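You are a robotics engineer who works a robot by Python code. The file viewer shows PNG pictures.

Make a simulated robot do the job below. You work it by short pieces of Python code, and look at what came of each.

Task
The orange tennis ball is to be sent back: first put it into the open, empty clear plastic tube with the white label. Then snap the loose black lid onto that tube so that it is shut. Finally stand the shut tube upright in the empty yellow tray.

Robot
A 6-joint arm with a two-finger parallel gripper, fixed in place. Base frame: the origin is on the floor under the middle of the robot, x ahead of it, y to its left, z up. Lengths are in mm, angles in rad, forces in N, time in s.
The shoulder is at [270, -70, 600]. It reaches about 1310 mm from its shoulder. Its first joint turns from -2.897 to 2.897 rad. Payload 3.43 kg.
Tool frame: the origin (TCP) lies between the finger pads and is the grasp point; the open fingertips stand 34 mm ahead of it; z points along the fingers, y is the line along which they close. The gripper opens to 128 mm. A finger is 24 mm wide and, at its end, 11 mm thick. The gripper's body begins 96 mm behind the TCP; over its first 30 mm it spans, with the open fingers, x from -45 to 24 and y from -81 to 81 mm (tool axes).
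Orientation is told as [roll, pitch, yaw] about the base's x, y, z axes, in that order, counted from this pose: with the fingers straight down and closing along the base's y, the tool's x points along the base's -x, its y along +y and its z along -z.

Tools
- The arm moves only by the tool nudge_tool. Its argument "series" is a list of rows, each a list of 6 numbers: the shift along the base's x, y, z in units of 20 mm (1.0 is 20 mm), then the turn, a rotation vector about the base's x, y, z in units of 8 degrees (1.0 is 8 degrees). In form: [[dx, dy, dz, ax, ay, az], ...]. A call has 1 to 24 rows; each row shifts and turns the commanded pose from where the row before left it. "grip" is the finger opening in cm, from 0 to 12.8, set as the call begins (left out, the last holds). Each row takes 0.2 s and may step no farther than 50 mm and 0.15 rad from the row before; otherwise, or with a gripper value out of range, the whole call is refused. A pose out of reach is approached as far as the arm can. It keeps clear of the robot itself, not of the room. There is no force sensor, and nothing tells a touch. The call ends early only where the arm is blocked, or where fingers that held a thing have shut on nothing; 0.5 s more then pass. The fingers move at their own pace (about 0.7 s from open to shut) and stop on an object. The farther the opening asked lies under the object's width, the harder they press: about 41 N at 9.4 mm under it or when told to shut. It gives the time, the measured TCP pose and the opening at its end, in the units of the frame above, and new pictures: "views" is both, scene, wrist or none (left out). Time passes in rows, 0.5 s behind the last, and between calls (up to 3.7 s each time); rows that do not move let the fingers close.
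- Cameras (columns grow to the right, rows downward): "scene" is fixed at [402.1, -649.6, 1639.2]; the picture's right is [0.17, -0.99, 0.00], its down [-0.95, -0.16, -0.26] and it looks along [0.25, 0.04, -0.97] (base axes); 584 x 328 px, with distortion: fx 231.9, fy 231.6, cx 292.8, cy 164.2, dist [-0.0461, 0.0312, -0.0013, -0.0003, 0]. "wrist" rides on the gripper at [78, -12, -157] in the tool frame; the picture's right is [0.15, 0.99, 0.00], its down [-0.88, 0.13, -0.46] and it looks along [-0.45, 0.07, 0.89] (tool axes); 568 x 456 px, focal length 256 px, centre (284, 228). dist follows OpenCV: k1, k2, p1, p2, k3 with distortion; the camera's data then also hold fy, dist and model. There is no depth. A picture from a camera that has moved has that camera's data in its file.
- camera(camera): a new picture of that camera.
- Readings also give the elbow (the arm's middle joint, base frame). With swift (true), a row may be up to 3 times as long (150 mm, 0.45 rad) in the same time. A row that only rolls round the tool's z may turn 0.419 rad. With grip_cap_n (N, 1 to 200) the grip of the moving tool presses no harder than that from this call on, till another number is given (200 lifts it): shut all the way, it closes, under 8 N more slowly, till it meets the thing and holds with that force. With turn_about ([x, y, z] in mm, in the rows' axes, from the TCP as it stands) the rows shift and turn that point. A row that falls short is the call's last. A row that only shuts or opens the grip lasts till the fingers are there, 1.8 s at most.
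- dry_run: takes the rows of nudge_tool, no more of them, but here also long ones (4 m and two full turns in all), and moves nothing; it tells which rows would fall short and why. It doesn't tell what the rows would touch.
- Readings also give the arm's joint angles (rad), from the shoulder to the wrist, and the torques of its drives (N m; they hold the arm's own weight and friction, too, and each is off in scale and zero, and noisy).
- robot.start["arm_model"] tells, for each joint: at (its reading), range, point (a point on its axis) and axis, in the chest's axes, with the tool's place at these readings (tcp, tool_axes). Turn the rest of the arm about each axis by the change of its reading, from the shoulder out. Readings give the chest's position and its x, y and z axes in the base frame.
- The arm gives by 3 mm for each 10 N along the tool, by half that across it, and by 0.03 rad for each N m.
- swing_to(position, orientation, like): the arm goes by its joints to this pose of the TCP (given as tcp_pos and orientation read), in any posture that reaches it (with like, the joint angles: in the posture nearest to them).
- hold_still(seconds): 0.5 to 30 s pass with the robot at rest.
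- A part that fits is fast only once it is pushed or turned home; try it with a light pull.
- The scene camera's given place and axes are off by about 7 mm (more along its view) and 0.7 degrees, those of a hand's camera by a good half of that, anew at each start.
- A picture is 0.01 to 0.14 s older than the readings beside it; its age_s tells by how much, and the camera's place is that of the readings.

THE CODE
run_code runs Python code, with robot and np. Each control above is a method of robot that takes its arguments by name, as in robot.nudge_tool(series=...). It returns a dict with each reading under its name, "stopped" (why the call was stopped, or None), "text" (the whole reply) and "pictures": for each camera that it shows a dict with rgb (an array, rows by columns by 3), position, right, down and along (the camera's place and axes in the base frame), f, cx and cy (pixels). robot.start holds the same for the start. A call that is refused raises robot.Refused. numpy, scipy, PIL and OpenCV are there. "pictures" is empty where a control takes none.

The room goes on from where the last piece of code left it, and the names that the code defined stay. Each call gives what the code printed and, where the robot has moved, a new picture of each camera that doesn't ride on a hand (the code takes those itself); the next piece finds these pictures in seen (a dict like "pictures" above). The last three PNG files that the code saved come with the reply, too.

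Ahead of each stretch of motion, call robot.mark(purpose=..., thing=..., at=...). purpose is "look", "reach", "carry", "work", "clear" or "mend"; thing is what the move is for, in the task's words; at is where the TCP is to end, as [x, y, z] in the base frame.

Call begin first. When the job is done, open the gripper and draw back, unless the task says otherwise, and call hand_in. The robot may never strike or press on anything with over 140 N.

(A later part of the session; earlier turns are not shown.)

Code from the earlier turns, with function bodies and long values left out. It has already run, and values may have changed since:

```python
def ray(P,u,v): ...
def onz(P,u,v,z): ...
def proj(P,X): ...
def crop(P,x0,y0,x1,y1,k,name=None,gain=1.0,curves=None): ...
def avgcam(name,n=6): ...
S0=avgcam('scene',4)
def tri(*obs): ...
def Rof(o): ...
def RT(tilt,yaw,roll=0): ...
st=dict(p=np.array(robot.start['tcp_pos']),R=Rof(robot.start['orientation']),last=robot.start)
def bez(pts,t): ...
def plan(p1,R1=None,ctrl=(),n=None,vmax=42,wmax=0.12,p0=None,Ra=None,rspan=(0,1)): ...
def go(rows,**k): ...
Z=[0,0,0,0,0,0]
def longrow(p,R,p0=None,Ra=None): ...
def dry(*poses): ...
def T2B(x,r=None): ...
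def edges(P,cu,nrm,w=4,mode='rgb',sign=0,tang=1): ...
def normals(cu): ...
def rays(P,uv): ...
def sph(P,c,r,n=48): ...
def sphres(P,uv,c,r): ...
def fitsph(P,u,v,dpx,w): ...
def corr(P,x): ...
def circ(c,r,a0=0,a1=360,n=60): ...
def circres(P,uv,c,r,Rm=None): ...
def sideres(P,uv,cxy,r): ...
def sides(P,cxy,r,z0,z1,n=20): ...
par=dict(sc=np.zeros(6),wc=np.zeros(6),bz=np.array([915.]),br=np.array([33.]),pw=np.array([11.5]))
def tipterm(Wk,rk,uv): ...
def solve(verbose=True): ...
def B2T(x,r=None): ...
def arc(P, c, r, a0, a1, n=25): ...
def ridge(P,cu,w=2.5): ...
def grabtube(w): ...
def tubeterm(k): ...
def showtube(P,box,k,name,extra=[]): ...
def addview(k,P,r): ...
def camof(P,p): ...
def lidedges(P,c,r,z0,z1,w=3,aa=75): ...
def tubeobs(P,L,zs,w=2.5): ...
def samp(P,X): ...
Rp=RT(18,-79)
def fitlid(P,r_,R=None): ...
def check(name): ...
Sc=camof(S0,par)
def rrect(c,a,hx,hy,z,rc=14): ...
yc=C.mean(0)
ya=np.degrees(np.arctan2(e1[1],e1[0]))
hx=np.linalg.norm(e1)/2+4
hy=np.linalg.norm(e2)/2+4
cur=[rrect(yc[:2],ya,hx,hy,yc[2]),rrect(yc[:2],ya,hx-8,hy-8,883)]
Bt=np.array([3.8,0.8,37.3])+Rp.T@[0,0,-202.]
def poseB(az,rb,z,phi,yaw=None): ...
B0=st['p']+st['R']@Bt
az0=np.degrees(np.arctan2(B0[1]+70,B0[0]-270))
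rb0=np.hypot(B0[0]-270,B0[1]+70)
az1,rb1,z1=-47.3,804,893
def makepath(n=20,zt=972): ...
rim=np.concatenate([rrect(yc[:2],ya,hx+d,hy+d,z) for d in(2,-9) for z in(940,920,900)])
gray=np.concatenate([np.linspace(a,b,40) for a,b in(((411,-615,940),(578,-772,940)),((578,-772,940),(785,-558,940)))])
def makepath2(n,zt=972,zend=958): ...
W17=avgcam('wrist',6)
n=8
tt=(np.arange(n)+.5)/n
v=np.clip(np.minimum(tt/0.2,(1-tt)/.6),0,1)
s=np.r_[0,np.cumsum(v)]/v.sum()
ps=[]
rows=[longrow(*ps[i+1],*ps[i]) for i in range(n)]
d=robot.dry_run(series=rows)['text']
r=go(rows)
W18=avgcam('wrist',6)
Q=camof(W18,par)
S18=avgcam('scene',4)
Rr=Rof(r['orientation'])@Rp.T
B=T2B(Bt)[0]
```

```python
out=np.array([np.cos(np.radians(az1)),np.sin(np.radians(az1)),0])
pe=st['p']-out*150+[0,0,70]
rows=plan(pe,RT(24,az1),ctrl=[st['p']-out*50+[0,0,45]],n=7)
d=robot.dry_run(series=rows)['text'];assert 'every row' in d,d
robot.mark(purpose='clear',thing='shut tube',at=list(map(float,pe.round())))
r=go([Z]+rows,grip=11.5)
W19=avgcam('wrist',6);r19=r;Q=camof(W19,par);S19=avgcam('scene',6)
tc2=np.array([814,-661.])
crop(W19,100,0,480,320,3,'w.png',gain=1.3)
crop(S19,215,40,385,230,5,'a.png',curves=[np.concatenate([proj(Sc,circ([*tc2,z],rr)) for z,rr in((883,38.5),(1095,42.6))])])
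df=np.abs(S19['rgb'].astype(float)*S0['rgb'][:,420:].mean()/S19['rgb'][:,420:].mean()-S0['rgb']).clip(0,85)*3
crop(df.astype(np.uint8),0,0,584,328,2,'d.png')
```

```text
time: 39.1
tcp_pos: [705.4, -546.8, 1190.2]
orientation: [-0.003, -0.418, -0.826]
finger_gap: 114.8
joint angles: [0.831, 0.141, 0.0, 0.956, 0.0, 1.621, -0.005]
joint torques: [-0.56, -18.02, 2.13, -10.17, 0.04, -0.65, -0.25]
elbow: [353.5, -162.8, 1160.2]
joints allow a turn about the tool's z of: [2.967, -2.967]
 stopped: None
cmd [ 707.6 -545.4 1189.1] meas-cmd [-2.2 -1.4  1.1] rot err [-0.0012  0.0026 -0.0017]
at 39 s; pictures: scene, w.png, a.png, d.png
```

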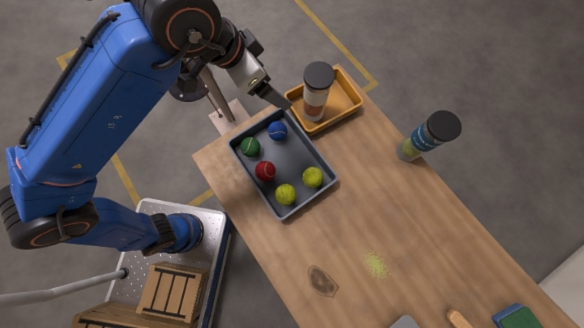

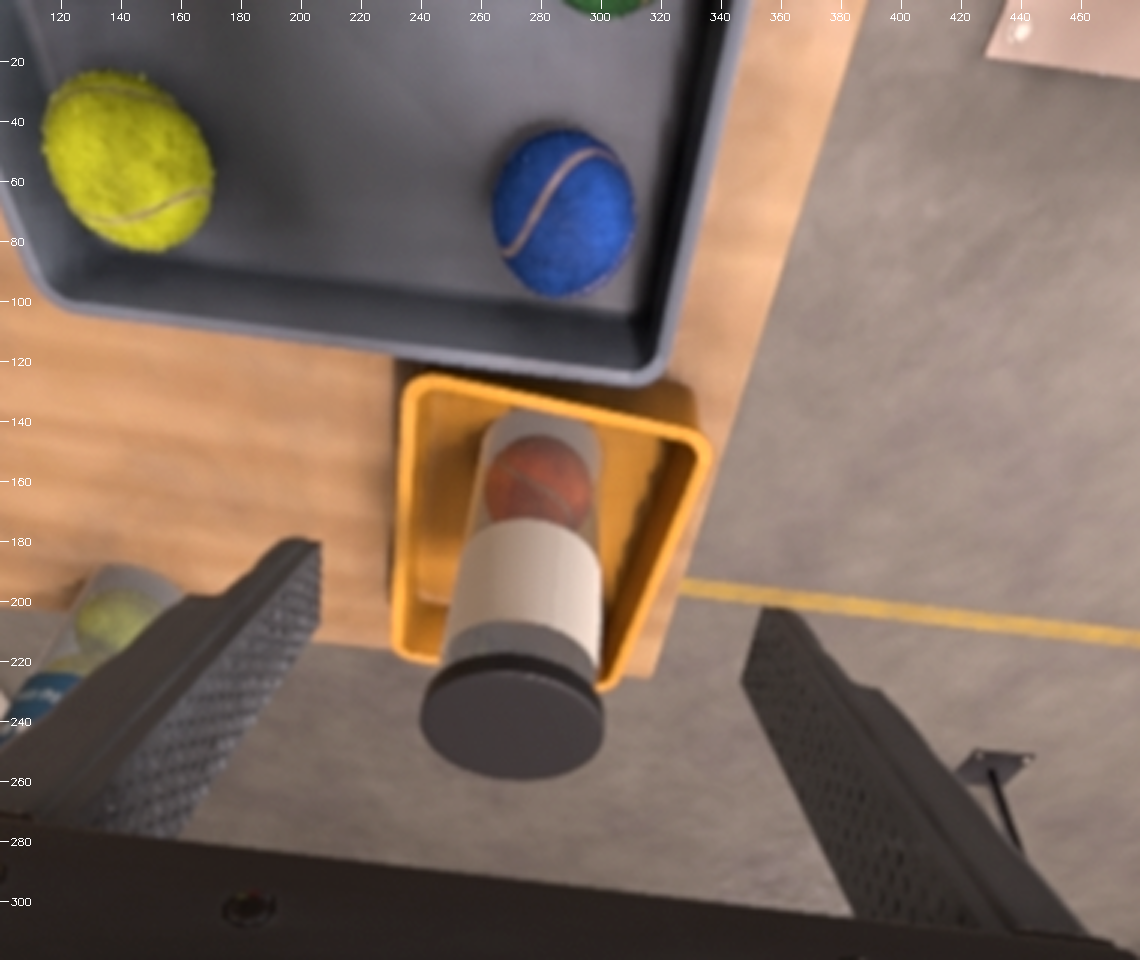

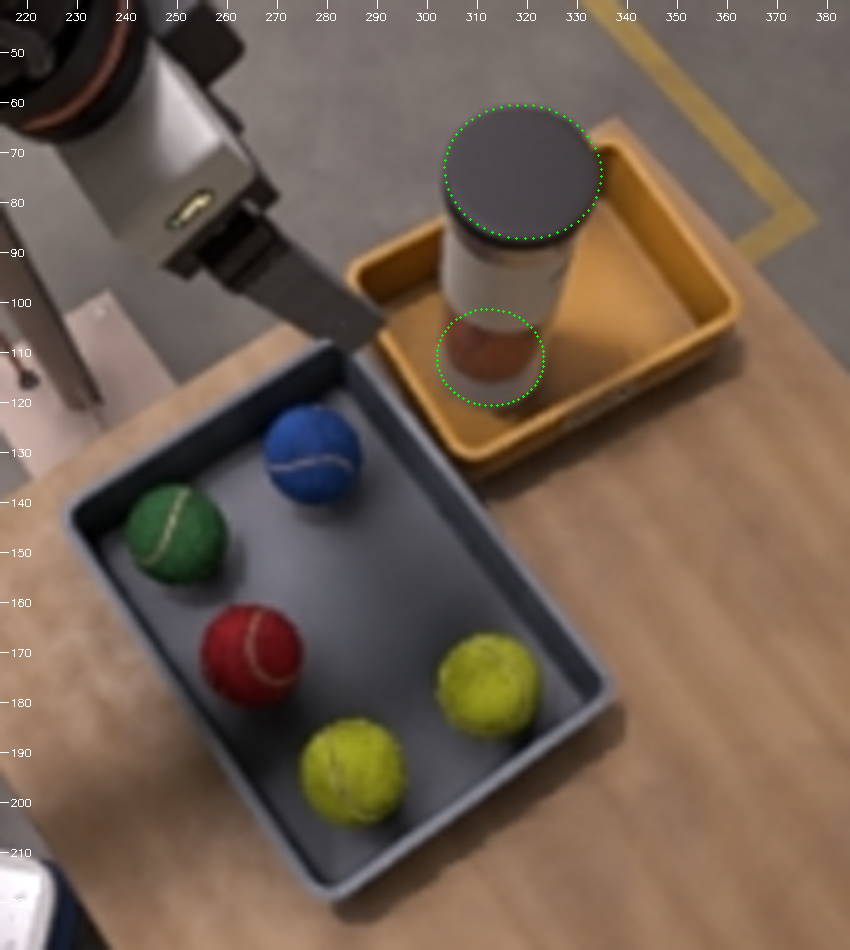

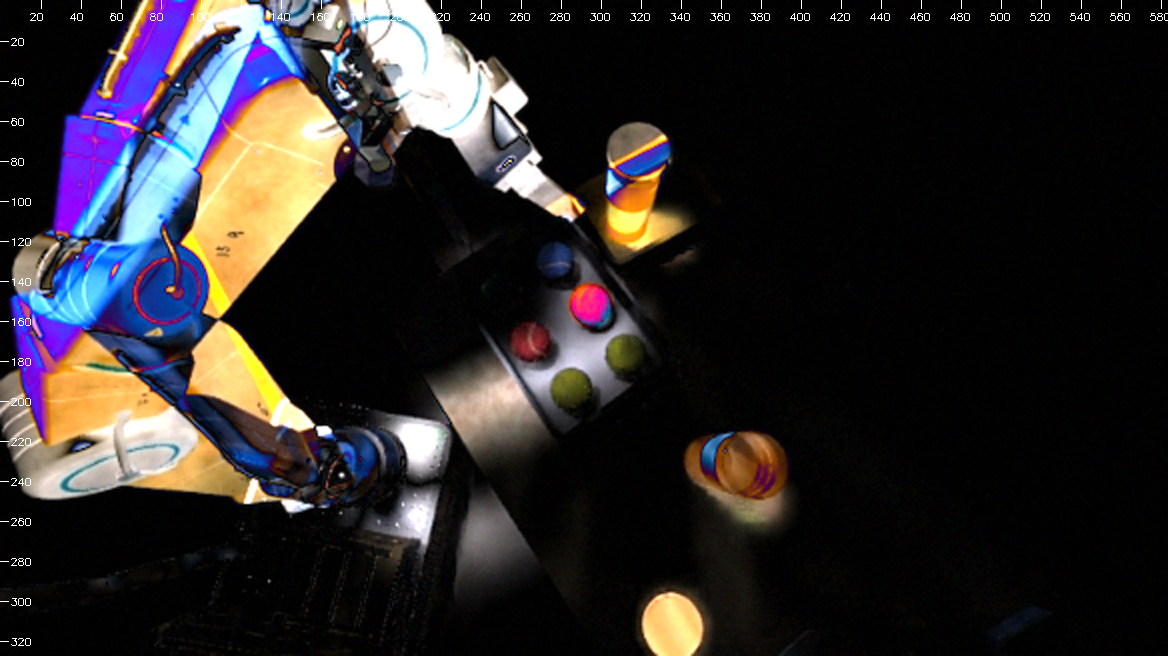

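Request:
hand_in()

```text
Handed in.
```

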